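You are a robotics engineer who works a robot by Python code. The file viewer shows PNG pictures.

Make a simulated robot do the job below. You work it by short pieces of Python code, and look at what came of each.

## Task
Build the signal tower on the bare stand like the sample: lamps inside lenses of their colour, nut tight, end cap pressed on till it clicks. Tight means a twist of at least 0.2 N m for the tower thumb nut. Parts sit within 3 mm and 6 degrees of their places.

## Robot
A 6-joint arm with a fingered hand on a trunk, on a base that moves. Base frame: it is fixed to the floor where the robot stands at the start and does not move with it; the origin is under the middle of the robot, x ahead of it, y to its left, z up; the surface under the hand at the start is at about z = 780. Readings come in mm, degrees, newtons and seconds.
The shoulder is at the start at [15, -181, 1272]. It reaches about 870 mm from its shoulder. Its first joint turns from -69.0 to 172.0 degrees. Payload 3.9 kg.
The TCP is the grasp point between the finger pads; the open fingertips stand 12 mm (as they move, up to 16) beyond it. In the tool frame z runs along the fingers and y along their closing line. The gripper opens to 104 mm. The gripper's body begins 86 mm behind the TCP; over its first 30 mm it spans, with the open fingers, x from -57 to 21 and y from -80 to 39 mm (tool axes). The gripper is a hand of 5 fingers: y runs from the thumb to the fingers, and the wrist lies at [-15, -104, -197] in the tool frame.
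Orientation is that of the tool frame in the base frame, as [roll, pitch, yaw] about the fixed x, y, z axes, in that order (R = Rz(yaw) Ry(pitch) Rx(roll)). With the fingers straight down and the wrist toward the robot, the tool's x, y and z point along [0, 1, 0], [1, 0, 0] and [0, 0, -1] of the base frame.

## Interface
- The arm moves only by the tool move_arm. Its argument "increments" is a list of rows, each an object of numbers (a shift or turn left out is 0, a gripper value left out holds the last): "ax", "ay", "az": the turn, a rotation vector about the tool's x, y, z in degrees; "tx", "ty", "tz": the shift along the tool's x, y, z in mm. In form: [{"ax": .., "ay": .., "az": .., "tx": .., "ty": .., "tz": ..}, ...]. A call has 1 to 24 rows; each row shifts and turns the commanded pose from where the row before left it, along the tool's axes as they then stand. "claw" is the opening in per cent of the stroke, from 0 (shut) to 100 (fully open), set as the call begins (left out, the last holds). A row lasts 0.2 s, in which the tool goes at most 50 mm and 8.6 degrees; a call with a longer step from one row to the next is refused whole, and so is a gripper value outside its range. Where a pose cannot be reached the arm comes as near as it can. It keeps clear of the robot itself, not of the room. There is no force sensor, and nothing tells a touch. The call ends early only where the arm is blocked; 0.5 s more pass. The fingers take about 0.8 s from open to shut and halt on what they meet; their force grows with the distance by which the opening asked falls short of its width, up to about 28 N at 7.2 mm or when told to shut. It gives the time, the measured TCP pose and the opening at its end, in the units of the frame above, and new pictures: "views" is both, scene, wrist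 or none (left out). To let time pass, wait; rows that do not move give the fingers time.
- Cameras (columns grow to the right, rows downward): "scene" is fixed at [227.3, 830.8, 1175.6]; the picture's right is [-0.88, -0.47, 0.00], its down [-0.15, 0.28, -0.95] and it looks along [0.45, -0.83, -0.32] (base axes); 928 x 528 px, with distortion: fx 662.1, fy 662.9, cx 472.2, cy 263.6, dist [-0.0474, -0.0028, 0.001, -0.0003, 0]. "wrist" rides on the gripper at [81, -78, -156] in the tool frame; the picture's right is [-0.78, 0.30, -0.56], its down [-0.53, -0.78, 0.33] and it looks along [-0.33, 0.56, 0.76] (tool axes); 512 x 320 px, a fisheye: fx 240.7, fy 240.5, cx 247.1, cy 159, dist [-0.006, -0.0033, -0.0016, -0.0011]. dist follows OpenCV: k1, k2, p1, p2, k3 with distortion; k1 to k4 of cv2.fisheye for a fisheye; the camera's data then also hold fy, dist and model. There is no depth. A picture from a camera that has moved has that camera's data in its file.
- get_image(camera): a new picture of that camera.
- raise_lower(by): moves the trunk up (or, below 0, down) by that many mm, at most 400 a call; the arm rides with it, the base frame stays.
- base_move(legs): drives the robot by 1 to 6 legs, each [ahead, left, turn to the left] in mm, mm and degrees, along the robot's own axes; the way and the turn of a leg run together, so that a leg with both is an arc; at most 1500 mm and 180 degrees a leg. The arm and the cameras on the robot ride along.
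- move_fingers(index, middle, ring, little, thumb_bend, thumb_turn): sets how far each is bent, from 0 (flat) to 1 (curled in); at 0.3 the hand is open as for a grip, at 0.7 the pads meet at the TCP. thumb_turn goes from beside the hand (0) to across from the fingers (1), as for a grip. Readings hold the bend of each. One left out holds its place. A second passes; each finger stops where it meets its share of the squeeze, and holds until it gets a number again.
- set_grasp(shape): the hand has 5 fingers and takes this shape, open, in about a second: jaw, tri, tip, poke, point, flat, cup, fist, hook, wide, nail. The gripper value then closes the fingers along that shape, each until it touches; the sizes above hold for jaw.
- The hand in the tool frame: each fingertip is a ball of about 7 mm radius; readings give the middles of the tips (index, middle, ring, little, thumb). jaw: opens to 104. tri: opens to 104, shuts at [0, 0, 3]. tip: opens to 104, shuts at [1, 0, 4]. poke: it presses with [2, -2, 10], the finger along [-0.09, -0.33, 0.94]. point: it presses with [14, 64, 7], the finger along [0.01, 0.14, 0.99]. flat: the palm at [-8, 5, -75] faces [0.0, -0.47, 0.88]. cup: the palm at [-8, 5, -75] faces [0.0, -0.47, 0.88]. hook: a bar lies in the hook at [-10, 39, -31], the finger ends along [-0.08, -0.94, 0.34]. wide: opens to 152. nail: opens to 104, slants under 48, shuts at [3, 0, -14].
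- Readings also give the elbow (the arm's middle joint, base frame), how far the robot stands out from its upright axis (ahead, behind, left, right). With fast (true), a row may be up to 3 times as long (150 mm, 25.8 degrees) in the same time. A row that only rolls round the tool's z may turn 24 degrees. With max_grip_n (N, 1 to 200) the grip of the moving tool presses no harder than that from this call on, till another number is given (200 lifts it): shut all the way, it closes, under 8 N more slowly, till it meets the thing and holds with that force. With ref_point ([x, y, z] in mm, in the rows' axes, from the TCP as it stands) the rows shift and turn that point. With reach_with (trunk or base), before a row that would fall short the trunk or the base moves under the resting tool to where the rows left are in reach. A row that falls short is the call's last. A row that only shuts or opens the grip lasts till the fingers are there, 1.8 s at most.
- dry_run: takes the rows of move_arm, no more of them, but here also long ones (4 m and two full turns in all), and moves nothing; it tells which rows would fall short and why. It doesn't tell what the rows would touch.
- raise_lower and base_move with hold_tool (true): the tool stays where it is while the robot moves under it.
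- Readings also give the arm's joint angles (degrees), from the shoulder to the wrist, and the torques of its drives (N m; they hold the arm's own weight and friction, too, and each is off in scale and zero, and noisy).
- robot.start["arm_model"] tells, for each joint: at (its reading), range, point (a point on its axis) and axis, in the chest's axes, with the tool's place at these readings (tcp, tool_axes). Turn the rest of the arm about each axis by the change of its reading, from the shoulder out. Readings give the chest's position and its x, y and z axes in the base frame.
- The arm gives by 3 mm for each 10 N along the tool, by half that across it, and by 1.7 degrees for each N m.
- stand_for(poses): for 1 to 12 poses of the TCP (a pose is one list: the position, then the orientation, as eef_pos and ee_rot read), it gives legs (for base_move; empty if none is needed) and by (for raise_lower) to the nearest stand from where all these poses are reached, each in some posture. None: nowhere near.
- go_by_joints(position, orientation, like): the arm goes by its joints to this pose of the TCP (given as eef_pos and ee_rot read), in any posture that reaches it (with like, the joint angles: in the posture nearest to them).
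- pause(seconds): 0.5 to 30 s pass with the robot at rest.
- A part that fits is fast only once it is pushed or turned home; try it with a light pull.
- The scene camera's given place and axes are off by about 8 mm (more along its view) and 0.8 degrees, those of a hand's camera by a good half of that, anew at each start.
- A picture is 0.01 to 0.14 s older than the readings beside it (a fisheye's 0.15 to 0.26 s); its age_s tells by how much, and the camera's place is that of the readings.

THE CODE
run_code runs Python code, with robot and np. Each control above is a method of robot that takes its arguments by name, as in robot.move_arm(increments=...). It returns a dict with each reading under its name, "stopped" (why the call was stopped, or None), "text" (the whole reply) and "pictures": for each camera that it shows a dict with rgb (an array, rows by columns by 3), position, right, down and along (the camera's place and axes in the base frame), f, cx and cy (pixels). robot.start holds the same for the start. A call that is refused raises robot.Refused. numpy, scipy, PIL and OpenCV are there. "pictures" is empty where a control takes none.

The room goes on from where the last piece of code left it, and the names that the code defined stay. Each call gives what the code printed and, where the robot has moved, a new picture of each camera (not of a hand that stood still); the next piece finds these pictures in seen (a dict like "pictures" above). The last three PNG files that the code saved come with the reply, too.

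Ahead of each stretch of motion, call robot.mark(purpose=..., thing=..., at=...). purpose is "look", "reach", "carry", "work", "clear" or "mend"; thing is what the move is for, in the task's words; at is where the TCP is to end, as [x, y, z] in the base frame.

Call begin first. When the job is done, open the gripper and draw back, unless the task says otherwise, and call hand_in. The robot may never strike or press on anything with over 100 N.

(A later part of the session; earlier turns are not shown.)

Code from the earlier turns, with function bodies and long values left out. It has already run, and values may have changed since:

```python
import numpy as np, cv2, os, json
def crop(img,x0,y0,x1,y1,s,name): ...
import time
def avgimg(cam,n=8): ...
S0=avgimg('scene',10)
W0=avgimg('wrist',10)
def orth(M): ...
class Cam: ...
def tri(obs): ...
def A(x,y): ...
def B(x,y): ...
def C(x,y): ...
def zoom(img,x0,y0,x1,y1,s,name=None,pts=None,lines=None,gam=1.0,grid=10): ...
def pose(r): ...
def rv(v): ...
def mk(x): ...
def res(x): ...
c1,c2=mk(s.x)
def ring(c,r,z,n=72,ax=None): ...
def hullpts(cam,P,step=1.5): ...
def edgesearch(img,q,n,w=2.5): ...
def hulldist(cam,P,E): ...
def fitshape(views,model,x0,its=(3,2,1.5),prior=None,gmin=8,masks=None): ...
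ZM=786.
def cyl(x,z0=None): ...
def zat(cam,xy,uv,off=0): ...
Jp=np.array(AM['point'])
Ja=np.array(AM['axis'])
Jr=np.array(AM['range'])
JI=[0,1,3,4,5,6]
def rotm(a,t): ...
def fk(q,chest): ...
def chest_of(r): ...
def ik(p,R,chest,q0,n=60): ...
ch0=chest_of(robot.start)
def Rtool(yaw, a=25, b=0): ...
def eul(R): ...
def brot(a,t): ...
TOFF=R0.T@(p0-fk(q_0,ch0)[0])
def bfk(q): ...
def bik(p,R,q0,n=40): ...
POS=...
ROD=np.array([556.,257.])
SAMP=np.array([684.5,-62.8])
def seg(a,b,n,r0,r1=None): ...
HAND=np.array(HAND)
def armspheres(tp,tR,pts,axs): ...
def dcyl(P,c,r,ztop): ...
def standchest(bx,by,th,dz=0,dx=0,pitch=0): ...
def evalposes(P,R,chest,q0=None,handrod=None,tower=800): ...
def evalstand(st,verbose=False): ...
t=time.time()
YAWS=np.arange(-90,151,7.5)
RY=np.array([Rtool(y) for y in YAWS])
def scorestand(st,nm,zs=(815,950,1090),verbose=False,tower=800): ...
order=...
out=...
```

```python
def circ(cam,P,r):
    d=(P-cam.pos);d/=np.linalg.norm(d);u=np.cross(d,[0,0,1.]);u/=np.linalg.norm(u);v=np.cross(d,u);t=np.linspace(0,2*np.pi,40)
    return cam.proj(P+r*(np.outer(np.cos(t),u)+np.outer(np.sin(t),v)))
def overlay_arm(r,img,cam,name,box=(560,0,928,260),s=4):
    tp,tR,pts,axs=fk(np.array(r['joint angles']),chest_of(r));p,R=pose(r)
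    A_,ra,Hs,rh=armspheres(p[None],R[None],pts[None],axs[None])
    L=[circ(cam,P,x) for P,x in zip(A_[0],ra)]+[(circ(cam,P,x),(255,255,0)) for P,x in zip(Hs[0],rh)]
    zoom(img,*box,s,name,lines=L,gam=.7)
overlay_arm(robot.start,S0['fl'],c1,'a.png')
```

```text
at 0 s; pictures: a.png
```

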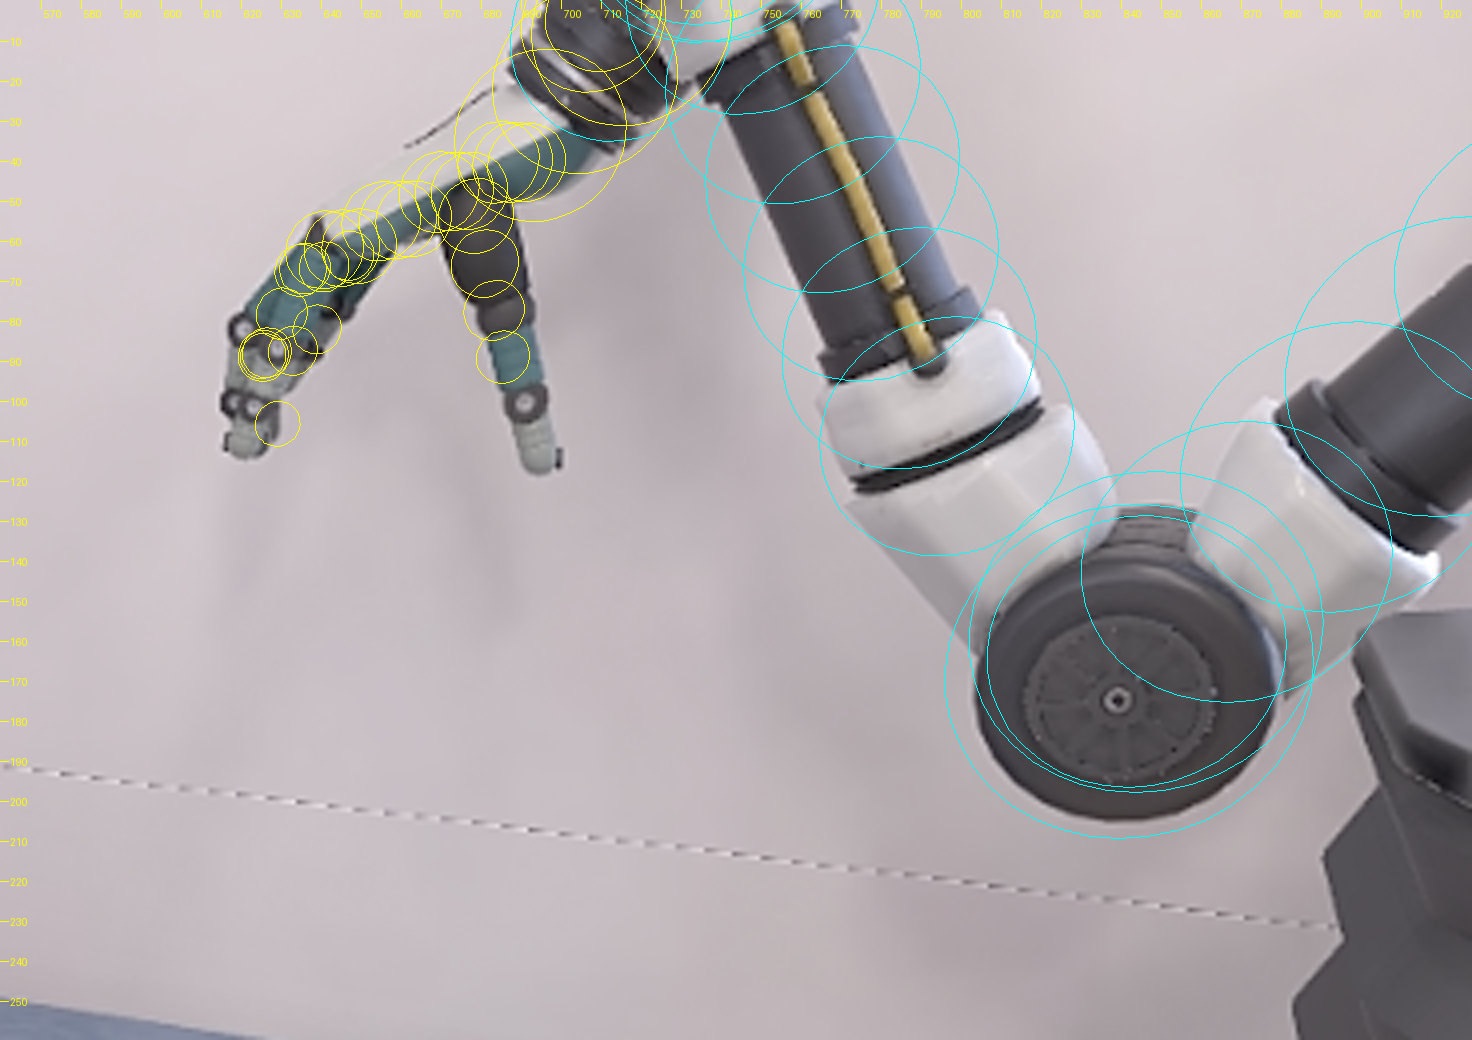

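```python
def armspheres(tp,tR,pts,axs):
    L=[];rr=[]
    sh,el,j5,j6,j7=pts[:,1],pts[:,2],pts[:,3],pts[:,4],pts[:,5]
    # upper arm axis: turn shoulder->elbow about the elbow axis by the fixed offset angle
    v=el-sh;v/=np.linalg.norm(v,axis=1)[:,None]
    u=np.einsum('nij,nj->ni',brot(axs[:,2],np.full(len(v),UA)),v)
    for d,r in ((60,50),(110,42),(150,39),(190,39),(230,40),(270,47)):L.append(sh+u*d);rr.append(r)
    for o in (-25,25): L.append(el+axs[:,2]*o);rr.append(55)
    for d,r in ((-35,44),(5,41),(40,33),(65,32),(90,32),(115,32),(140,34),(170,42),(207,46)):L.append(j5+axs[:,3]*d);rr.append(r)
    L.append(j6);rr.append(46);L.append(j7);rr.append(36)
    A_=np.stack(L,1);Hs=np.einsum('nij,kj->nki',tR,HAND[:,:3])+tp[:,None]
    return A_,np.array(rr),Hs,HAND[:,3]
v=(Jp[3]-Jp[1]);v/=np.linalg.norm(v);u=(Jp[2]-Jp[1]);u/=np.linalg.norm(u);UA=np.arctan2(np.cross(v,u)@Ja[3],v@u);print(np.degrees(UA))
HAND=[]
for x in (9,-18,-45): HAND+=seg((x,30,-74),(x,-35,-108),4,14)
HAND+=seg((-15,-50,-120),(-15,-75,-158),3,27,32)
HAND+=[(81,-78,-156,24),(45,-75,-160,20)]
HAND+=seg((13,38,-66),(9,52,-32),3,10)+seg((9,52,-32),(6,45,-5),2,9)
HAND+=seg((-8,42,-66),(-10,56,-32),2,10)+seg((-30,40,-66),(-28,50,-32),2,10)+seg((-50,35,-70),(-45,45,-40),2,10)
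HAND+=seg((8,-28,-88),(2,-42,-35),4,14,10)
HAND=np.array(HAND)
overlay_arm(robot.start,S0['fl'],c1,'a.png',s=3)
YAWS=np.arange(-90,121,10.);RY=np.array([Rtool(y) for y in YAWS])
def standtable(st):
    chest=standchest(*st);nm=order;zs=(815,890,960,1030,1095)
    tg=[(*POS[k],z) for k in nm for z in (800,860)]+[(*ROD,z) for z in zs]
    P=np.repeat(np.array(tg,float),len(YAWS),0);R=np.tile(RY,(len(tg),1,1));hr=np.repeat([True]*(len(nm)*2)+[False]*len(zs),len(YAWS))
    q,err,ca,chd,jm=evalposes(P,R,chest,handrod=hr,tower=900)
    sc=np.minimum.reduce([ca,chd*1.8,jm*4,(q[:,3]-8)*2.5]);sc[err>1]=-99;sc[q[:,5]>-15]=-99
    sc=sc.reshape(len(tg),-1)
    return sc[:len(nm)*2].reshape(len(nm),2,-1).min(1),sc[len(nm)*2:]
TAB={}
t=time.time()
for dz in (40,0,-40):
  for th in (0,10,20,30,40,50,60,70):
    for by in range(0,551,50): TAB[(60,by,th,dz)]=standtable((60,by,th,dz))
print(time.time()-t)
lvl={'base':0,'lampW':0,'lensW':0,'disc1':0,'lampB':0,'lensB':0,'disc2':1,'lampG':1,'lensG':1,'disc3':1,'lampY':1,'lensY':1,'disc4':2,'lampR':2,'lensR':2,'top':2,'nut':3,'end':3}
def partscore(st,k):
    a,r=TAB[st];r=r[lvl[k]:].min(0);r=np.where((YAWS>=-40)&(YAWS<=100),r,-99);return min(a[order.index(k)].max(),r.max())
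for thr in (30,36,42,50):
  for dz in (40,0,-40):
    sts=[s for s in TAB if s[3]==dz];i=0;plan=[]
    while i<18:
        best=None
        for s in sts:
            j=i
            while j<18 and partscore(s,order[j])>=thr:j+=1
            m=min([partscore(s,order[k]) for k in range(i,j)] or [0])
            if best is None or (j,m)>best[:2]:best=(j,m,s)
        if best[0]==i: plan.append(('fail',order[i]));i+=1;continue
        plan.append((order[i]+'..'+order[best[0]-1],best[2][1:3],round(best[1])));i=best[0]
    print(thr,dz,plan)
```

```text
-5.166884663858431
55.85691785812378
30 40 [('base..disc3', (200, 50), 30), ('lampY..lensY', (200, 40), 61), ('fail', 'disc4'), ('lampR..end', (150, 50), 36)]
30 0 [('base..disc1', (150, 50), 48), ('lampB..lensG', (450, 20), 31), ('disc3..nut', (0, 50), 32), ('end..end', (0, 70), 72)]
30 -40 [('base..lampB', (350, 20), 45), ('lensB..disc3', (100, 60), 46), ('lampY..lensY', (250, 30), 52), ('disc4..end', (50, 50), 32)]
36 40 [('base..lensW', (400, 30), 45), ('disc1..lampB', (50, 50), 55), ('lensB..lensY', (0, 60), 37), ('fail', 'disc4'), ('lampR..lampR', (300, 20), 72), ('fail', 'lensR'), ('top..end', (450, 20), 62)]
36 0 [('base..disc1', (150, 50), 48), ('lampB..lensB', (550, 10), 46), ('disc2..lensY', (300, 30), 44), ('fail', 'disc4'), ('lampR..lampR', (550, 10), 72), ('fail', 'lensR'), ('top..end', (450, 20), 64)]
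36 -40 [('base..lampB', (350, 20), 45), ('lensB..disc3', (100, 60), 46), ('lampY..lensY', (250, 30), 52), ('disc4..lampR', (0, 60), 39), ('fail', 'lensR'), ('top..end', (450, 10), 63)]
42 40 [('base..lensW', (400, 30), 45), ('disc1..lampB', (50, 50), 55), ('lensB..disc3', (100, 60), 47), ('lampY..lensY', (200, 40), 61), ('fail', 'disc4'), ('lampR..lampR', (300, 20), 72), ('fail', 'lensR'), ('top..end', (450, 20), 62)]
42 0 [('base..disc1', (150, 50), 48), ('lampB..lensB', (550, 10), 46), ('disc2..lensY', (300, 30), 44), ('fail', 'disc4'), ('lampR..lampR', (550, 10), 72), ('fail', 'lensR'), ('top..end', (450, 20), 64)]
42 -40 [('base..lampB', (350, 20), 45), ('lensB..disc3', (100, 60), 46), ('lampY..lensY', (250, 30), 52), ('disc4..disc4', (0, 60), 56), ('lampR..lampR', (450, 10), 72), ('fail', 'lensR'), ('top..end', (450, 10), 63)]
50 40 [('fail', 'base'), ('lampW..disc1', (300, 30), 51), ('lampB..lensB', (550, 10), 51), ('disc2..lensG', (150, 50), 59), ('fail', 'disc3'), ('lampY..lensY', (200, 40), 61), ('fail', 'disc4'), ('lampR..lampR', (300, 20), 72), ('fail', 'lensR'), ('top..end', (450, 20), 62)]
50 0 [('base..lampW', (50, 60), 52), ('lensW..lampB', (250, 30), 55), ('fail', 'lensB'), ('disc2..lensG', (150, 50), 61), ('fail', 'disc3'), ('lampY..lampY', (500, 10), 66), ('lensY..lensY', (150, 40), 66), ('fail', 'disc4'), ('lampR..lampR', (550, 10), 72), ('fail', 'lensR'), ('top..end', (450, 20), 64)]
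50 -40 [('base..lensW', (400, 20), 55), ('disc1..lampB', (300, 30), 55), ('fail', 'lensB'), ('disc2..lensG', (50, 60), 60), ('fail', 'disc3'), ('lampY..lensY', (250, 30), 52), ('disc4..disc4', (0, 60), 56), ('lampR..lampR', (450, 10), 72), ('fail', 'lensR'), ('top..end', (450, 10), 63)]
at 0 s; pictures: a.png
```

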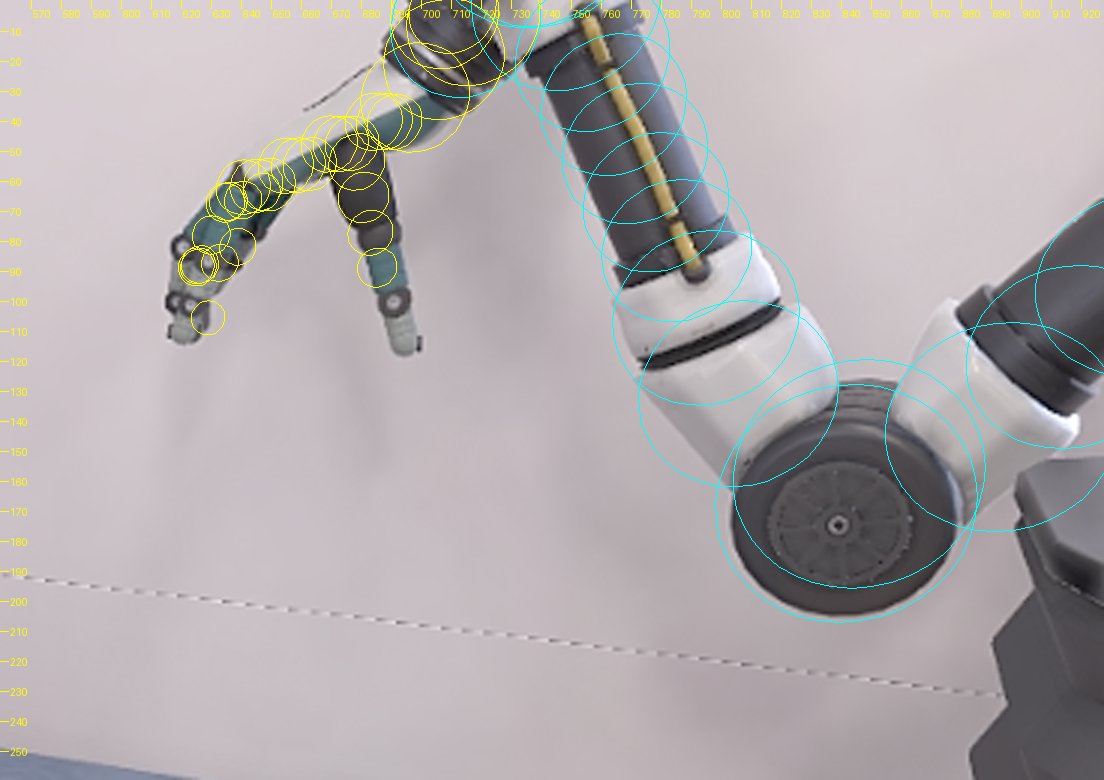

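```python
def show(st):
    if st not in TAB: TAB[st]=standtable(st)
    a,r=TAB[st];print('STAND',st);print('      ',' '.join('%4d'%y for y in YAWS))
    f=lambda v:' '.join(('%4d'%x if x>0 else '   .') for x in v)
    for k,v in zip(order,a):print('%6s'%k,f(v))
    for z,v in zip((815,890,960,1030,1095),r):print('%6d'%z,f(v))
for st in ((60,150,50,0),(60,300,30,0),(60,400,25,0),(60,0,55,0)):show(st)
```

```text
disc1    .    3    .    .    .    .    3   23   43   62   68    .    .    .    .    .    .    .    .    .    .    .
 lampB    .    .    .    .    .    .    .    .    .    .    .    .    .   18   45    .    .    .    .    .    .    .
 lensB    .    .    .    .    .    .    1   15   18   15    4    .    .    .    .    .    .    .    .    .    .    .
 disc2   13   28   31   41   57   71   54   29    6    .    .    .    .    .    .    .    .    .    .    .    .    .
 lampG   26   25   26   28   32   39   48   38   20    .    .    .    .    .    .    .    .    .    .    .    .    .
 lensG    .    .    .    .    .   14   35   57   71   56   32   11    .    .    .    .    .    .    .    .    .    .
 disc3   35   45   47   32   14    .    .    .    .    .    .    .    .    .    .    .    .    .    .    .    .    .
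 lampY    .    .    .    .    .    .    .    .    .    .    .    .    .    .    .   63    .    .    .    .    .    .
 lensY   23   27   24   13    .    .    .    .    .    .    .    .    9   28   43   44    .    .    .    .    .    .
 disc4    .    .    .    .    .    .    .    .    .    .    .    .    .    .    .    .    .    .    .    .    .    .
 lampR   46   58   58   58    .    .    .    .    .    .    .    .    .    .    .   37   17    .    .    .    .    .
 lensR    7   13   28   26   12    7   12    9    0    .    .    .    .    .    .    .    .    .    .    .    .    .
   top   42    .    .    .    .    .    .    .    .    .    .    .    .    .    .   40   19    .    .    .    .    .
   nut   21    7    .    .    .    .    .    .   16   38   61   71   67   61   65    .    .    .    .    .    .    .
   end    8   58   58   60   48   26    9    4    .    .    .    2   18   25    .    .    .    .    .    .    .    .
   815   42   43   47   53   52   52   54   55   55   55   55   55   55   55   55   49   47   47   45   29    3    .
   890   35   35   37   44   56   59   60   61   65   65   65   65   65   65   65   62   59   58   45    9    .    .
   960   27   28   30   37   50   61   50   40   34   35   41   50   63   72   72   72   72   72   35    .    .    .
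  1030    0   21   27   34   44   38   29   16    8    8    .    .    .    .   81  104  111   68   24    .    .    .
  1095    .    .    5    7    2    .    .    .    .    .    .    .    .    .   77   99   99   51    9    .    .    .
STAND (60, 400, 25, 0)
        -90  -80  -70  -60  -50  -40  -30  -20  -10    0   10   20   30   40   50   60   70   80   90  100  110  120
  base    .    .    9   51   50   33   14    .    .    .    .    .    .    .    .    .    .    .    .    .    .    .
 lampW   36   58   58   58    .    .    .    .    .    .    .   20   20    5    .    .    .    .    .    .    .    .
 lensW    .    .   51   60   63   69   71   66   45   24    6    .    .    .    .    .    .    .    .    .    .    .
 disc1    .   25   11    .    .    .    .    6   25   36    .    .    .    .    .    .    .    .    .    .    .    .
 lampB    .    .    .    .    .    .    .    .    .    .   18    .    .    .    .    .    .    .    .    .    .    .
 lensB    4    2    3    7   15   27   17   15   19   15    4    .    .    .    .    .    .    .    .    0    .    .
 disc2    .    6   25   39   54   71   54   29    .    .    .    .    .    .    .    .    .    .    .    .    .    .
 lampG   38   39   42   47   54   59   53   38   20    .    .    .    .    .    .    .    .    .    .    .    .    .
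 lensG    .    .    .    .    .   14   34   58   71   56   32   11    .    .    .    .    .    .    .    .    .    .
 disc3    .    .   11   32   14    .    .    .    .    .    .    .    .    .    .    .    .    .    .    .    .    .
 lampY    .    .    .    .    .    .    .    .    .    .    .    .    .    .    .    .    .    .    .    .    .    .
 lensY   23   27   24   13    .    .    .    .    .    .    .    .    7   25   27   16    .    .    .    .    .    .
 disc4    .    .    .    .    .    .    .    .    .    .    .    .    .    .    .    .    .    .    .    .    .    .
 lampR   59   59    .    .    .    .    .    .    .    .    .    .    .    5   47   23    1    .    .    .    .    .
 lensR    7   13   26   26   12    7   12    9    0    .    .    .    .    .    .    .    .    .    .    .    .    .
   top    .    .    .    .    .    .    .    .    .    .    .    .   13   50    .    .    .    .    .    .    .    .
   nut   28   11    .    .    .    .    .    .   14   38   62   71   67   46    .    .    .    .    .    .    .    .
   end   58   58   59   62   48   26    9    4    .    .    .    .    1    .    .    .    .    .    .    .    .    .
   815   50   49   49   51   55   55   55   55   55   55   55   55   55   55   49   47   47   46   39   14    .    .
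   890   57   61   60   59   61   65   65   65   65   66   66   66   65   65   61   58   58   58   32    .    .    .
   960   22   40   53   61   53   40   32   32    .    .    .    .    .    .   72   72   72   70   24    .    .    .
  1030    .    1    9   12   15   14    1    .    .    .    .    .    .    .    .  111  111   62   13    .    .    .
  1095    .    .    .    .    .    .    .    .    .    .    .    .    .    .    .  132  103   44    .    .    .    .
STAND (60, 0, 55, 0)
        -90  -80  -70  -60  -50  -40  -30  -20  -10    0   10   20   30   40   50   60   70   80   90  100  110  120
  base    .    .    .    .    .    .    .    .    .    .    .    .    .    .    .    .    .    .    .    .    .    .
 lampW    .   13   36   51   56   60   57   51   39   27    .    .    .    .    .    .    .    .    .    .    .    3
 lensW    .    .    .    .    .    .    .    .    .    .    .    .    .    .    .    .    .    .    .    .    .    .
 disc1    .    .    .    .    .    8   18   34   54   71   71   60    .    .    .    .    .    .    .    .    .    .
 lampB    .   11   45   26    .    .    .    .    .    .    .    .    .    .    .    .    .    .    .    .    .    .
 lensB    .    .    .    5   22   22   17   15   19   14    4    .    .    .    .    .    .    .    .    .    .    .
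 disc2    .   38   39   48   59   61   54   29    6    .    .    .    .    .    .    .    .    .    .    .    .    .
 lampG    .    .    .    .    .    .   32   38   20    .    .    .    .    .    .    .    .    .    .    .    .    .
 lensG    .    .    .    .    4   25   47   67   71   56   32   11    .    .    2    8   15    .    .    .    .    .
 disc3   45   45   47   32   14    .    .    .    .    .    .    .    .    .    .    .    .    .    .    .    .    .
 lampY    .   12   42   36    .    .    .    .    .    .    .    .    .    .    .    .    .    .    .    .    .    .
 lensY    .    .    .   13    .    .    .    .    .    .    .    .    6   28   52   71    .    .    .    .    .    .
 disc4    .    .    .    .    .    .    .    .    .    .    .   10   32    .    .    .    .    .    .    .    .    .
 lampR    .   13   40   48   51   58   61   63   60   63   42    .    .    .    .    .    .    .    .    .    .    .
 lensR    8   20   35   26   12    7   12    9    0    .    .    .    .    .    .    .    .    .    .    .    .    .
   top    .    3   31   58   58   55   52    .    .    .    .    .    .    .    .    .    .    .    .    .    .    .
   nut    .    .    .    .    .    .    .    9   26   44   64   71   67   61   65   62    .    .    .    .    .    .
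   end    .    .    .    .    .    .    .    .    .    .    .   16   41    .    .    .    .    .    .    .    .    .
   815   36   43   41   41   42   45   51   55   55   55   55   55   55   55   55   55   55   49   47   47   44   39
   890    .   20   35   34   34   37   43   52   65   65   64   65   65   65   65   65   65   62   59   58   45   21
   960    .    .   18   29   29   31   36   46   61   72   72   72   72   72   72   72   72   72   72   50   21    .
  1030    .    .    .   17   26   27   33   43   59   62   59   63   75   85   96  106   98   80   56   29    1    .
  1095    .    .    .    .   12   25   32   32   26   19   14   17   31   52   70   77   71   56   34    9    .    .
at 0 s; pictures: none, as the robot has not moved
```

```python
YAWS=np.arange(-90,111,5.);RY=np.array([Rtool(y) for y in YAWS])
_evalposes=evalposes
def evalposes2(P,R,chest,handrod=None,tower=800):
    o=list(_evalposes(P,R,chest,handrod=handrod,tower=tower))
    for seed in ([0,45,0,95,60,-70,-40.],[0,10,0,95,-30,-70,100.]):
        bad=np.where((o[1]>1)|(o[0][:,5]>-15))[0]
        if not len(bad):break
        n=_evalposes(P[bad],R[bad],chest,q0=seed,handrod=None if handrod is None else handrod[bad],tower=tower)
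        k=(n[1]<1)&(n[0][:,5]<-15)
        for a,b in zip(o,n):a[bad[k]]=b[k]
    return o
evalposes=evalposes2
TAB={}
print('        ',' '.join('%5s'%k for k in order),' rod0 rod1 rod2 rod3')
for th in (20,30,40,45,50,55,60,70):
    for by in range(0,501,50):
        st=(60,by,th,0);TAB[st]=standtable(st);a,r=TAB[st]
        rs=[r[l:].min(0).max() for l in range(4)]
        if sum(a.max(1)>28)>=11 and rs[2]>28: print('%3d %3d '%(th,by),' '.join('%5d'%v if v>0 else '    .' for v in a.max(1)),' '.join('%4d'%v for v in rs),YAWS[r.min(0).argmax()])
```

```text
base lampW lensW disc1 lampB lensB disc2 lampG lensG disc3 lampY lensY disc4 lampR lensR   top   nut   end  rod0 rod1 rod2 rod3
 20 300      .    66    54    43    71    15    71    24    71    42    71    33     .    71    29    62    71    48   55   65   65   65 40.0
 20 350     27    64    71    35    71    19    71    38    71    32    71    27     .    71    29    62    71    61   55   65   72   95 35.0
 20 400     46    63    71    17    71    19    71    53    71     .    36    27     .    71    29    68    71    62   53   65   72  111 40.0
 20 450     59    61    71    25    46    34    53    60    71     .     .    27     .    71    29    71    71    64   48   59   72  111 70.0
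 20 500     66    59    71    33    48    49     .    61    71     .     .    27     .    71    30    50    69    64   48   59   72  111 65.0
 30 200      .    64    20    71    62     6    71    26    71    48    71    53     .    71    29    58    71    47   49   49   49   49 45.0
 30 250      9    61    59    71    62    15    71    38    71    48    71    49     .    60    29    59    71    59   55   65   72   87 50.0
 30 300     34    59    67    71    67    18    71    48    71    48    63    45     .    58    29    42    71    60   55   65   72  110 50.0
 30 350     52    58    70    63    19    23    71    60    71    48     .    40     .    59    29    39    71    61   48   59   72  111 85.0
 30 400     59    59    71    48     .    37    71    60    71    47     .    36     .    22    30    44    71    62   48   59   72  111 80.0
 30 450     62    21    71    35     .    49    71    59    71     .     .    30     .    34    29     .    71    62   44   60   72  111 85.0
 30 500     63     4    71    40     .    48    57    59    71     .     .    27     .    28    29     .    71    62   38   55   72   87 90.0
 40   0      .    58     .     .    60     .    66     .    71    47    71    32    20    71    34    71    71     .   34   34   34   34 25.0
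 40 100      .    61     .    71    59    10    66    34    71    48    58    68     0    71    31    59    71    44   40   40   40   40 55.0
 40 150     14    60    20    71    30    15    67    41    71    48    31    67     .    61    31    59    71    51   55   65   72   87 55.0
 40 200     32    58    53    71    33    18    67    52    71    48    26    64     .    58    32    50    71    58   55   65   72  108 55.0
 40 250     29    59    62    71    38    19    66    62    71    48    47    63     .    59    34     .    71    59   47   59   72  111 95.0
 40 300     40    47    64    71     .    30    66    60    71    48     .    61     .    20    35     .    71    59   48   59   72  111 95.0
 40 350     50     .    65    71     .    46    66    59    52    48     .    57     .     .    35    10    71    59   44   60   72  101 100.0
 45   0      .    54     .     2    58    10    65    18    71    48    58    52    31    71    34    66    71     .   38   38   38   38 10.0
 45  50      .    58     .    71    59    13    66    40    71    48    53    60    20    71    33    59    71    41   41   41   41   41 60.0
 45 100      3    60     .    71    28    17    66    45    71    48     .    71    10    62    33    58    71    57   55   65   72   84 60.0
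 45 150     42    58    35    71    16    18    66    54    71    48     .    71     .    58    34    59    71    61   55   65   72  108 60.0
 45 200     46    59    59    71    24    18    65    62    71    48     .    71     .    59    35     .    71    60   49   61   72  111 75.0
 45 250     43    39    61    71    30    30    64    61    69    48     8    71     .    36    35     .    71    60   48   59   72  111 100.0
 45 300     38     .    62    71     .    43    63    59    48    48     .    69     .     .    35     .    71    59   45   60   72   99 105.0
 50   0      .    58     .    62    59    17    64    31    71    48    52    62    32    71    35    60    71    28   44   44   44   44 60.0
 50  50      .    60     .    71    35    19    64    53    71    48    28    70    20    63    35    58    71    53   55   65   72   79 65.0
 50 100     40    58    16    71     .    20    64    60    71    48     .    71    10    59    35    56    71    68   55   65   72  108 65.0
 50 150     56    59    47    71     .    26    63    62    69    48     .    71     .    59    35     .    71    70   50   63   72  111 75.0
 50 200     59    40    59    71     1    33    61    62    64    48     .    71     .    53    35     .    71    70   48   58   72  111 105.0
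 50 250     56     .    59    71     .    44    60    59    40    48     .    71     .     .    38     .    71    68   45   60   72  111 110.0
 55   0      .    60     .    71    46    23    63    45    71    48    42    71    43    66    35    58    71    41   55   65   72   77 65.0
 55  50     27    58     .    71     .    28    62    59    70    48     5    71    32    59    35    55    71    66   55   65   72  111 70.0
 55 100     58    59    28    71     .    35    61    60    68    48     .    71    10    58    35    19    71    71   53   65   72  111 75.0
 55 150     71    40    49    71     .    40    60    61    62    48     .    71     .    52    35     .    71    71   47   58   72  111 110.0
 55 200     71     .    58    71     .    49    58    60    44    48     .    71     .     .    30     .    71    71   48   59   72   84 110.0
 60   0      .    58     .    71     .    39    61    53    68    48     .    71    44    59    35    56    71    61   55   65   72  107 70.0
 60  50     55    59     3    71     .    45    60    59    66    48     .    71    32    58    35    45    71    71   55   65   72  111 75.0
 60 100     71    50    34    71     .    49    59    60    60    48     .    71     .    53    38     .    71    71   48   58   72  111 110.0
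 70   0     61    53     .    71     .    53    58    58    59    48     .    71     .    55    35     .    71    71   47   59   72  111 95.0
at 0 s; pictures: none, as the robot has not moved
```

```python
L=[c2.proj(ring((4.6,-.7),284,z,200)[np.r_[150:200,0:40]]) for z in (100,250,350)]
L+=[(c2.proj(np.array([[366,y,780] for y in range(-340,200,20)])),(255,0,0))]
zoom(W0['fl'],0,170,220,320,6,'a.png',lines=L,gam=.7)
for st in ((55,300,30,0),(55,320,30,0),(55,320,28,0),(55,0,56,0),(55,0,58,0),(55,-10,57,0)):
    TAB[st]=standtable(st);a,r=TAB[st];rs=[r[l:].min(0).max() for l in range(4)]
    print(st,' '.join('%s:%d@%d'%(k,v.max(),YAWS[v.argmax()]) for k,v in zip(order,a)),rs,YAWS[r.min(0)>35])
```

```text
(55, 300, 30, 0) base:29@-50 lampW:59@-45 lensW:67@-35 disc1:69@5 lampB:65@45 lensB:19@-10 disc2:71@-40 lampG:50@-30 lensG:71@-10 disc3:48@-75 lampY:57@55 lensY:43@55 disc4:-18@-85 lampR:58@-85 lensR:29@-65 top:49@-90 nut:71@25 end:60@-60 [np.float64(54.82267419012467), np.float64(65.98772241983593), np.float64(72.36231878341474), np.float64(111.45484187956177)] [50. 55. 60. 65. 70. 75. 80.]
(55, 320, 30, 0) base:39@-55 lampW:58@-55 lensW:68@-30 disc1:66@5 lampB:37@40 lensB:19@-10 disc2:71@-40 lampG:54@-35 lensG:71@-10 disc3:48@-75 lampY:34@50 lensY:41@50 disc4:-24@-80 lampR:58@-85 lensR:29@-65 top:40@60 nut:71@25 end:60@-60 [np.float64(51.275243901980616), np.float64(63.33848806704734), np.float64(72.36301142306655), np.float64(111.53931771324173)] [55. 60. 65. 70. 75. 80.]
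(55, 320, 28, 0) base:33@-50 lampW:59@-45 lensW:70@-30 disc1:62@5 lampB:61@35 lensB:19@-10 disc2:71@-40 lampG:51@-30 lensG:71@-10 disc3:48@-75 lampY:44@45 lensY:39@50 disc4:-25@-80 lampR:58@-85 lensR:29@-65 top:52@-90 nut:71@25 end:60@-60 [np.float64(55.37445782664919), np.float64(65.98789637842015), np.float64(72.36254969548371), np.float64(110.51754045920654)] [45. 50. 55. 60. 65. 70. 75. 80.]
(55, 0, 56, 0) base:-99@-90 lampW:59@-40 lensW:-99@-90 disc1:71@0 lampB:30@-70 lensB:28@-40 disc2:63@-35 lampG:45@-25 lensG:71@-10 disc3:48@-75 lampY:40@-70 lensY:71@60 disc4:32@30 lampR:64@0 lensR:35@-70 top:58@-55 nut:71@15 end:41@30 [np.float64(55.37772758528618), np.float64(65.98781829598879), np.float64(72.36197206442623), np.float64(87.59844873010229)] [30. 35. 40. 45. 50. 55. 60. 65. 70. 75. 80. 85. 90.]
(55, 0, 58, 0) base:-99@-90 lampW:59@-40 lensW:-99@-90 disc1:71@15 lampB:-99@-90 lensB:34@-45 disc2:62@-35 lampG:47@-30 lensG:69@-10 disc3:48@-75 lampY:14@-75 lensY:71@60 disc4:33@35 lampR:61@-5 lensR:35@-70 top:58@-55 nut:71@20 end:54@35 [np.float64(55.38060649767324), np.float64(65.98684640721575), np.float64(72.36253858366516), np.float64(106.85470489059657)] [30. 35. 40. 45. 50. 55. 60. 65. 70. 75. 80. 85. 90. 95.]
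(55, -10, 57, 0) base:-99@-90 lampW:59@-40 lensW:-99@-90 disc1:71@10 lampB:37@-70 lensB:30@-40 disc2:62@-35 lampG:41@-25 lensG:71@-10 disc3:48@-75 lampY:41@-70 lensY:69@60 disc4:43@35 lampR:64@5 lensR:35@-70 top:58@-55 nut:71@15 end:41@30 [np.float64(55.482891740729045), np.float64(65.98805007158778), np.float64(72.3612902110796), np.float64(87.32531295892142)] [30. 35. 40. 45. 50. 55. 60. 65. 70. 75. 80. 85. 90.]
at 0 s; pictures: a.png
```

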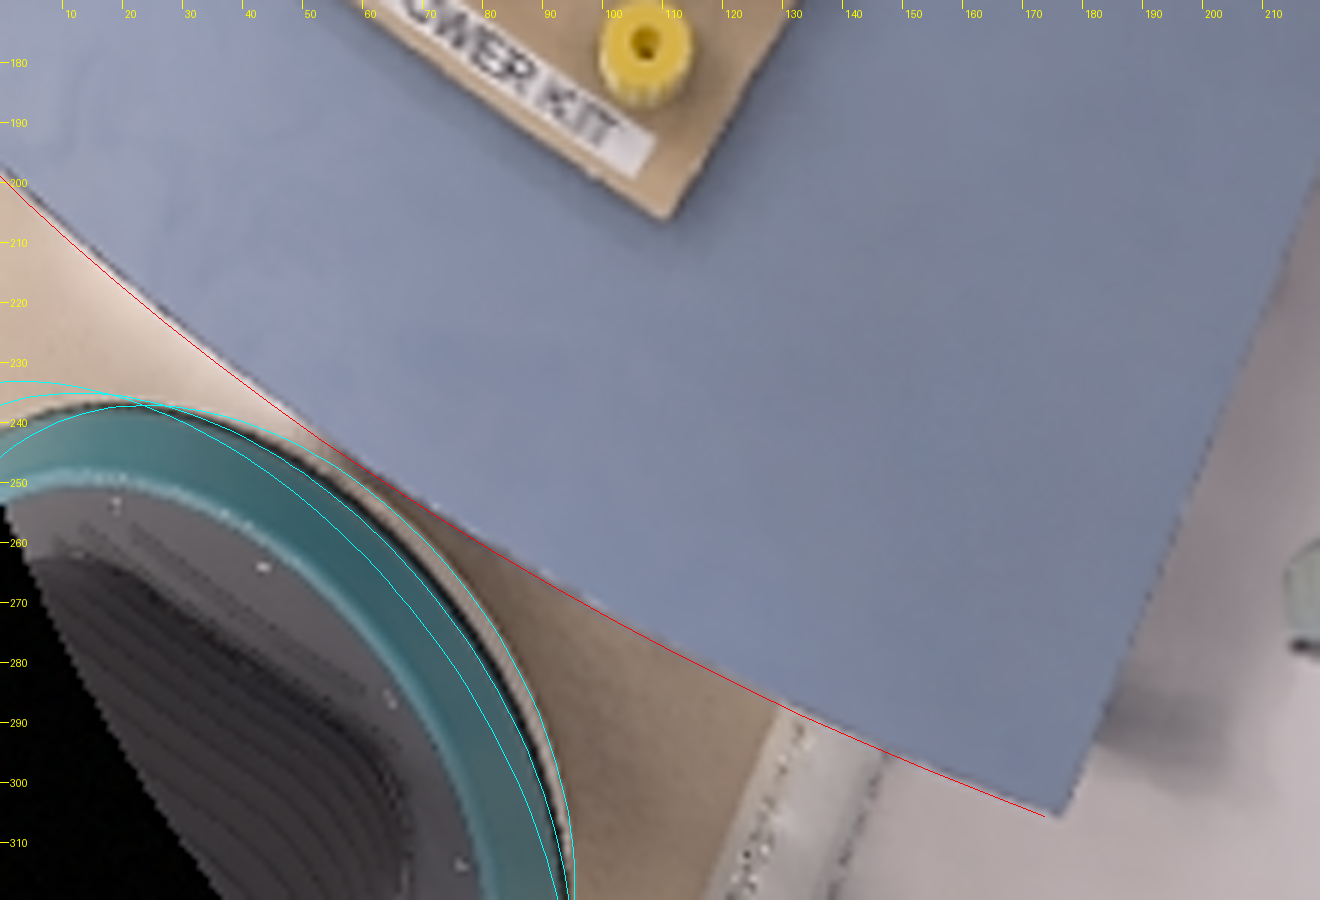

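```python
robot.mark(purpose='reach',thing='grey tower base',at=[815,317,802])
r=robot.set_grasp(shape='tip');print(r['text'])
LAST=r
S1=avgimg('scene',3);W1=avgimg('wrist',4)
zoom(S1['fl'],590,0,800,130,6,'b.png',gam=0.7)
zoom(W1['fl'],200,100,420,300,5,'c.png',gam=0.7)
print(W1['position'],W1['along'])
```

```text
time_s: 0.9
eef_pos: [491.8, -263.0, 1065.5]
ee_rot: [-179.9, 0.0, 90.0]
grip_width: 103.3
shape: tip
bend: [0.31, 0.9, 0.92, 0.92, 0.3, 0.97]
fingertips: [[-0.1, 58.5, 3.3], [-9.3, -3.8, -42.4], [-25.1, -8.3, -51.2], [-36.1, -8.6, -56.4], [0.8, -59.5, 2.5]]
joint angles: [32.9, 9.1, 0.0, 120.2, 9.9, -114.6, 5.0]
joint torques: [13.76, 1.81, -0.86, 4.66, -0.41, 0.63, 0.07]
elbow: [213.4, -233.1, 1010.1]
trunk travel left (down, up): [-375.0, 82.0]
robot x, y, heading: [4.6, -0.7, -0.0]
stands out: [559.0, 284.0, 284.0, 325.0]
chest position: [-22.8, -3.4, 1272.2]
chest axes: [[0.9998, 0.0, -0.0202], [0.0, 1.0, 0.0023], [0.0202, -0.0023, 0.9998]]
[ 414.9 -181.4 1223.2] [ 0.55 -0.33 -0.76]
at 1 s; pictures: scene, wrist, b.png, c.png
```

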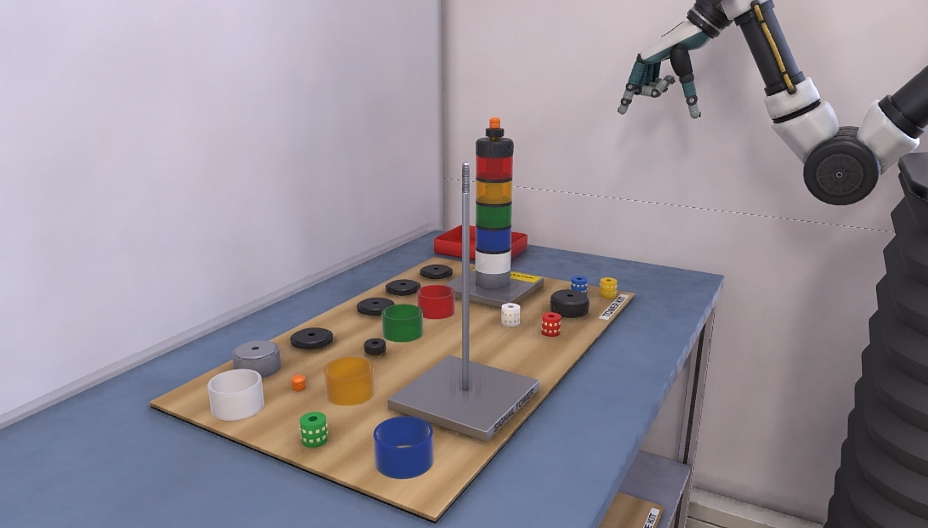

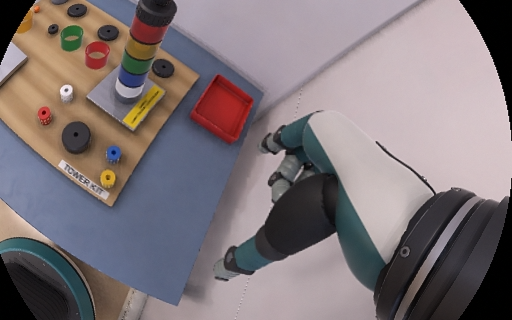

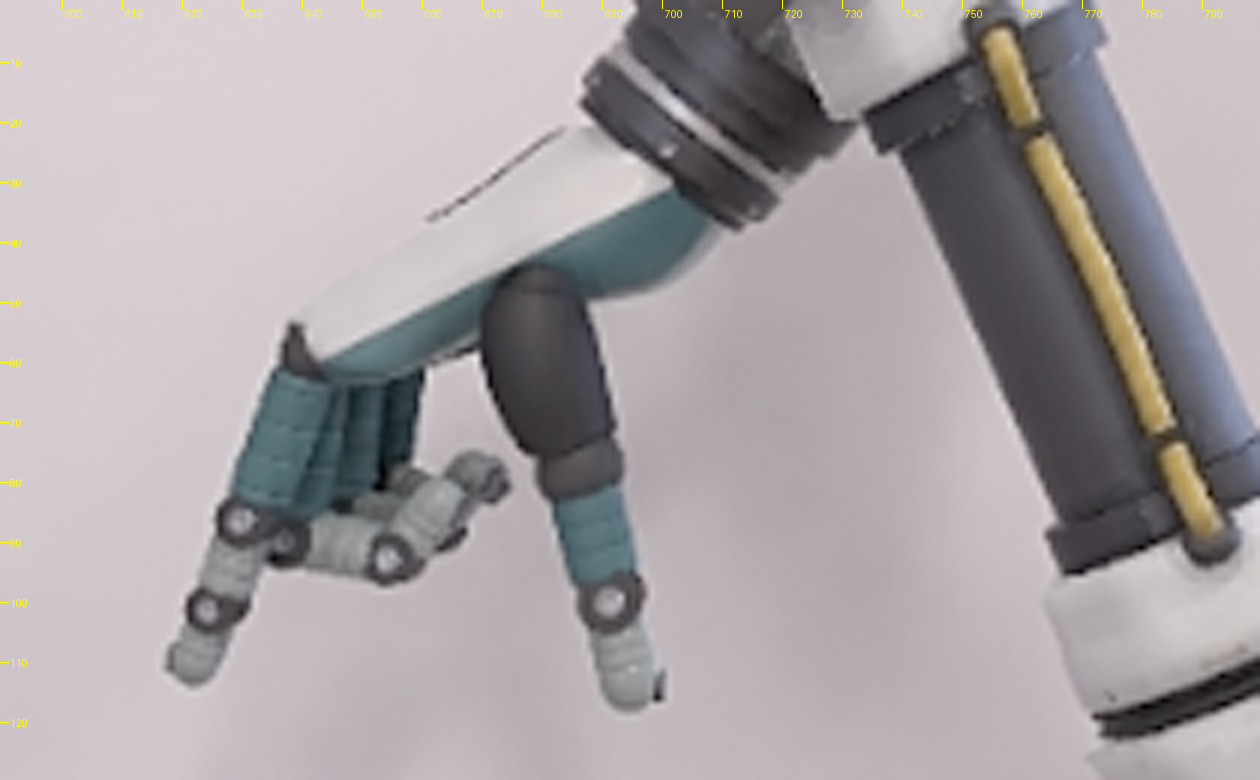

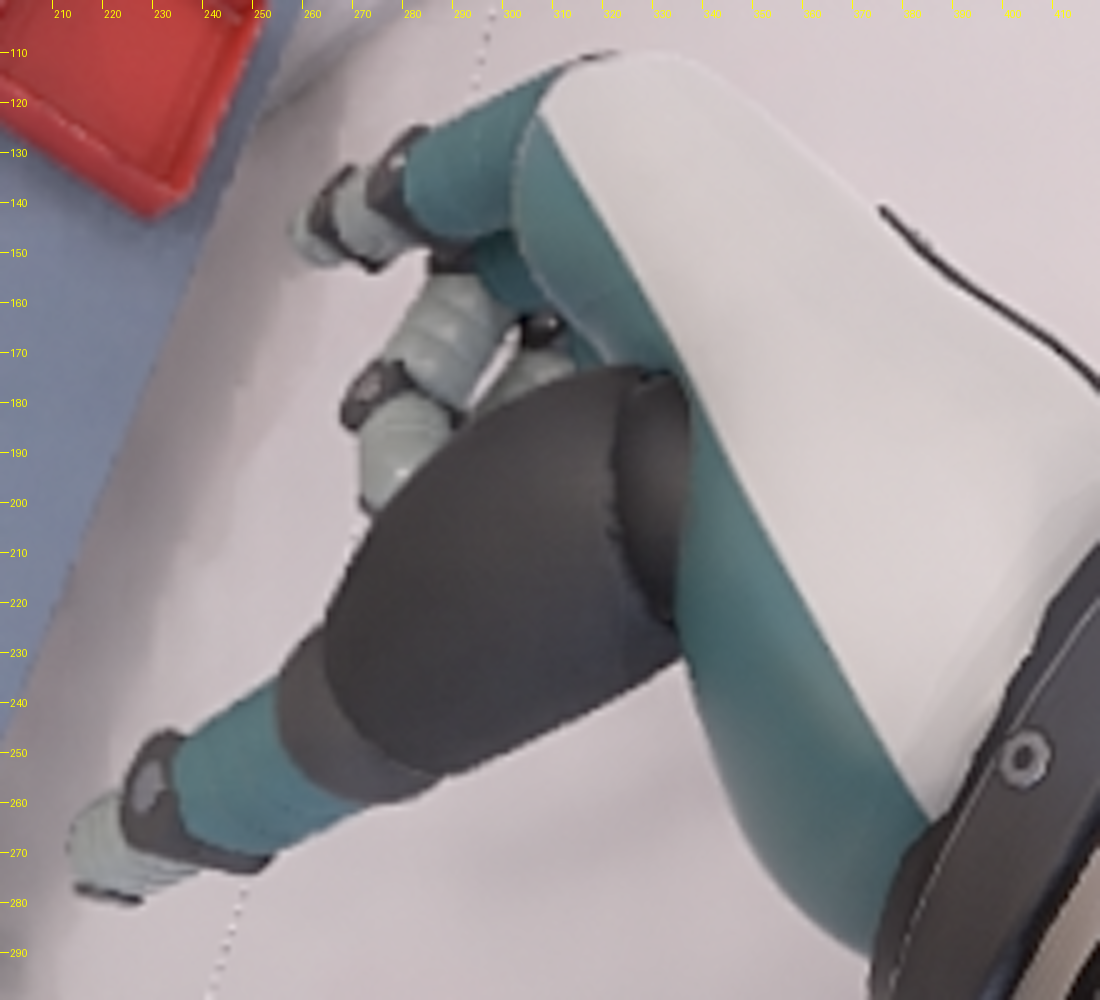

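```python
import re
def handmodel(w=104):
    y=w/2+7;f=(y-7)/52
    H=[]
    for x in (9,-18,-45): H+=seg((x,30,-74),(x,-35,-108),4,14)
    H+=seg((-15,-50,-120),(-15,-75,-158),3,27,32)
    H+=[(81,-78,-156,CAMR),(45,-75,-160,CAMR*.8)]
    pip=(7,36+16*f,-30);H+=seg((13,38,-66),pip,3,10)+seg(pip,(0,y,4),4,9,7)[1:]
    H+=[(-9,43,-48,9),(-9,45,-27,8),(-9,20,-24,8),(-29,39,-50,9),(-28,38,-32,8),(-26,14,-32,8),(-47,35,-55,9),(-45,35,-42,8),(-40,13,-40,8)]
    H+=seg((8,-28,-88),(4,-25-20*f,-48),3,14)+seg((4,-25-20*f,-48),(1,-y,4),5,11,7)[1:]
    return np.array(H)
CAMR=24
HAND=handmodel(80)
SIZE={'base':(28,27),'lens':(28,33),'lamp':(13.5,26),'disc':(28,12),'top':(29,27),'nut':(13.5,18),'end':(8,15)}
def kind(k): return k if k in SIZE else k[:4]
ONMAT=set(order);TOWER=800.
def dbox(P,c,h,ztop):
    d=np.maximum(np.abs(P[...,0]-c[0]),np.abs(P[...,1]-c[1]))-h;dz=P[...,2]-ztop
    return np.where((d>0)&(dz>0),np.hypot(d,dz),np.maximum(d,dz))
def envdist(X,skip=(),rod=True):
    d=np.minimum(dcyl(X,SAMP,28,1028),dcyl(X,SAMP,14,1062))
    if rod: d=np.minimum(d,np.minimum(dcyl(X,ROD,4,1056),dcyl(X,ROD,28,TOWER)))
    d=np.minimum(d,np.minimum(dbox(X,ROD,64,800),dbox(X,SAMP,64,800)))
    d=np.minimum(d,np.where(X[...,0]>300,X[...,2]-ZM,999));d=np.minimum(d,np.minimum(965-X[...,0],X[...,1]+345))
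    for k in ONMAT:
        if k not in skip: r,h=SIZE[kind(k)];d=np.minimum(d,dcyl(X,POS[k],r,ZM+h))
    return d
def wfk(q,chest):
    cp,cR=chest;tp,tR,pts,axs=bfk(q);tp=tp@cR.T+cp;tR=cR@tR;pts=pts@cR.T+cp;axs=axs@cR.T
    return tp,tR,pts,axs
def clear(q,chest,held=None,skip=(),rod=True):
    tp,tR,pts,axs=wfk(q,chest);tp=tp+tR@TOFF
    A_,ra,Hs,rh=armspheres(tp,tR,pts,axs)
    da=envdist(A_,skip)-ra;dh=envdist(Hs,skip,rod)-rh
    if held is not None:
        X=np.einsum('nij,kj->nki',tR,held[:,:3])+tp[:,None];dh=np.hstack([dh,envdist(X,skip,rod)-held[:,3]])
    # own trunk: column about the base axis
    b=chest[0]+chest[1][:,0]*27
    ds=np.minimum(dcyl(A_[:,4:],b,TRUNKR,1035),dcyl(A_[:,4:],b-chest[1][:,0]*27,100,1400))-ra[4:]
    Jt=np.concatenate([np.cross(axs,tp[:,None]-pts),200*axs],2);sv=np.linalg.svd(Jt,compute_uv=False)[:,-1]
    return tp,tR,da,dh,ds,sv
TRUNKR=135
def upvec(a): return np.array([np.sin(np.radians(a)),0,-np.cos(np.radians(a))])
def yawof(R): return np.degrees(np.arctan2(R[...,1,1],R[...,0,1]))
def ikw(p,R,chest,q0):
    cp,cR=chest;p=np.atleast_2d(p);R=R.reshape(-1,3,3);p=p-R@TOFF
    return bik((p-cp)@cR,cR.T@R,np.broadcast_to(q0,(len(p),7)),60)
def heldmodel(k,dz=None,a=25):
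    r,h=SIZE[kind(k)];u=upvec(a);ex=np.array([np.cos(np.radians(a)),0,np.sin(np.radians(a))]);ey=np.array([0,1.,0])
    dz=GH[kind(k)] if dz is None else dz
    c=np.array([0,0,6.])-u*(dz-6);L=[(*c,6)]
    for t in np.arange(0,6.2,.785):L.append((*(c+(r-6)*(ex*np.cos(t)+ey*np.sin(t))),6))
    return np.array(L)
GH={'base':15,'lens':21,'lamp':16,'disc':7.5,'top':16,'nut':12.5,'end':9}
def optpath(Q,chest,a0,a1,held=None,skip=(),ma=38,mh=24,iters=40):
    Q=Q.copy();N=len(Q);aa=np.linspace(a0,a1,N);U=np.array([upvec(a) for a in aa])
    def local(Q):
        tp,tR,da,dh,ds,sv=clear(Q,chest,held,skip)
        return tp,tR,da,dh,ds,sv
    tp,tR,da,dh,ds,sv=local(Q[[0,-1]]);ramp=np.minimum(np.arange(N),np.arange(N)[::-1])
    w=np.linspace(0,1,N)[:,None];i=np.arange(N)[:,None]
    Ma=np.minimum(ma,np.minimum(da[0]+4*i,da[1]+4*(N-1-i)));Mh=np.minimum(mh,np.minimum(dh[0]+4*i,dh[1]+4*(N-1-i)))
    def feats(Q):
        tp,tR,da,dh,ds,sv=local(Q)
        loc=np.hstack([(tR[:,2,:]-U)*900,np.maximum(0,Ma-da)*3,np.maximum(0,Mh-dh)*3,np.maximum(0,15-ds)*2,np.maximum(0,28-sv)[:,None]*5,
            np.maximum(0,Jr[JI,0]+7-Q[:,JI])*8,np.maximum(0,Q[:,JI]-Jr[JI,1]+7)*8])
        g=np.hstack([tp,tR[:,:,1]*250,Q[:,JI]*1.5])
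        return loc,g
    D1=np.diff(np.eye(N),1,0);D2=np.diff(np.eye(N),2,0);K=D1.T@D1*.5+D2.T@D2*4
    def cost(loc,g): return (loc[1:-1]**2).sum()+np.einsum('ij,ik,jk',K,g,g)
    loc,g=feats(Q);c=cost(loc,g);lam=5
    for it in range(iters):
        Jl=[];Jg=[]
        for j in JI:
            Q2=Q.copy();Q2[:,j]+=.05;l2,g2=feats(Q2);Jl.append((l2-loc)/.05);Jg.append((g2-g)/.05)
        Jl=np.stack(Jl,2);Jg=np.stack(Jg,2)
        H=np.einsum('ij,ika,jkb->iajb',K,Jg,Jg);gr=np.einsum('ika,ik->ia',Jg,K@g)+np.einsum('ika,ik->ia',Jl,loc)
        for n in range(N):H[n,:,n,:]+=Jl[n].T@Jl[n]
        H=H[1:-1,:,1:-1,:].reshape((N-2)*6,-1);gr=gr[1:-1].ravel()
        for tr in range(6):
            d=-np.linalg.solve(H+lam*np.eye(len(gr)),gr).reshape(-1,6);Q2=Q.copy();Q2[1:-1,JI]+=d
            l2,g2=feats(Q2);c2_=cost(l2,g2)
            if c2_<c:break
            lam*=5
        else:break
        dc=c-c2_;Q,loc,g,c=Q2,l2,g2,c2_;lam=max(lam/4,.2)
        if dc<c*3e-4 and it>8:break
    return Q,c
from scipy.interpolate import CubicSpline
def dense(Q,n=120): return CubicSpline(np.linspace(0,1,len(Q)),Q)(np.linspace(0,1,n))
def report(Q,chest,held=None,skip=(),rod=True):
    tp,tR,da,dh,ds,sv=clear(Q,chest,held,skip,rod);jm=np.minimum(Q-Jr[:,0],Jr[:,1]-Q)[:,JI].min()
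    return dict(arm=round(da.min()),hand=round(dh.min()),own=round(ds.min()),sv=round(sv.min()),jm=round(jm),L=round(np.linalg.norm(np.diff(tp,axis=0),axis=1).sum()),turn=round(np.abs(np.diff(np.unwrap(yawof(tR),period=360))).sum()))
def plan(qa,qb,chest,a0=25,a1=25,held=None,skip=(),tries=7,N=21,seed=0,**kw):
    rng=np.random.default_rng(seed);t=np.linspace(0,1,N)[:,None];best=None
    tpa,Ra,_,_=wfk(np.array([qa,qb]),chest)
    for k in range(tries):
        Q=qa*(1-t)+qb*t
        if k>0:
            via=tpa.mean(0)+(rng.normal(size=3)*[70,70,30] if k>1 else 0);via[2]=1130 if k%2 else via[2]+50
            qm=(qa+qb)/2;Rm=Rtool(yawof(wfk(qm[None],chest)[1][0]),(a0+a1)/2)
            qv,e=ikw(via,Rm,chest,qm);Q=Q+(qv[0]-qm)*np.sin(np.pi*t)**(.6 if k%3==1 else 1)
        Q,c=optpath(Q,chest,a0,a1,held,skip,**kw);rep=report(dense(Q),chest,held,skip)
        if min(rep['arm'],rep['hand'])<5:c+=1e5
        if best is None or c<best[1]:best=(Q,c,rep)
    return best
def cmdpose():
    tips=np.array(LAST['fingertips']);f=lambda row:np.array(json.loads(re.search(r'\(base frame\): (\[\[.*\]\])',robot.dry_run(increments=[row])['text']).group(1)))
    F=[f({k:s*3500}) for k in('tx','tz') for s in(1,-1)]
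    ex=(F[0]-F[1]).mean(0)/7000;ez=(F[2]-F[3]).mean(0)/7000;R=orth(np.array([ex,np.cross(ez,ex),ez]).T)
    return np.mean(F,0).mean(0)-R@tips.mean(0),R
t=time.time();pc,Rc=cmdpose();print(pc,eul(Rc),time.time()-t,pose(LAST)[0])
print(report(np.array([LAST['joint angles']]),chest_of(LAST)))
```

```text
Traceback (most recent call last):
  File "code20", line 113, in <module>
    t=time.time();pc,Rc=cmdpose();print(pc,eul(Rc),time.time()-t,pose(LAST)[0])
                        ~~~~~~~^^
  File "code20", line 110, in cmdpose
    F=[f({k:s*3500}) for k in('tx','tz') for s in(1,-1)]
       ~^^^^^^^^^^^^
  File "code20", line 109, in <lambda>
    tips=np.array(LAST['fingertips']);f=lambda row:np.array(json.loads(re.search(r'\(base frame\): (\[\[.*\]\])',robot.dry_run(increments=[row])['text']).group(1)))
                                                                                                                 ~~~~~~~~~~~~~^^^^^^^^^^^^^^^^^^
Refused: 3500 is not a number from -1500 to 1500
at 1 s; pictures: none, as the robot has not moved
```

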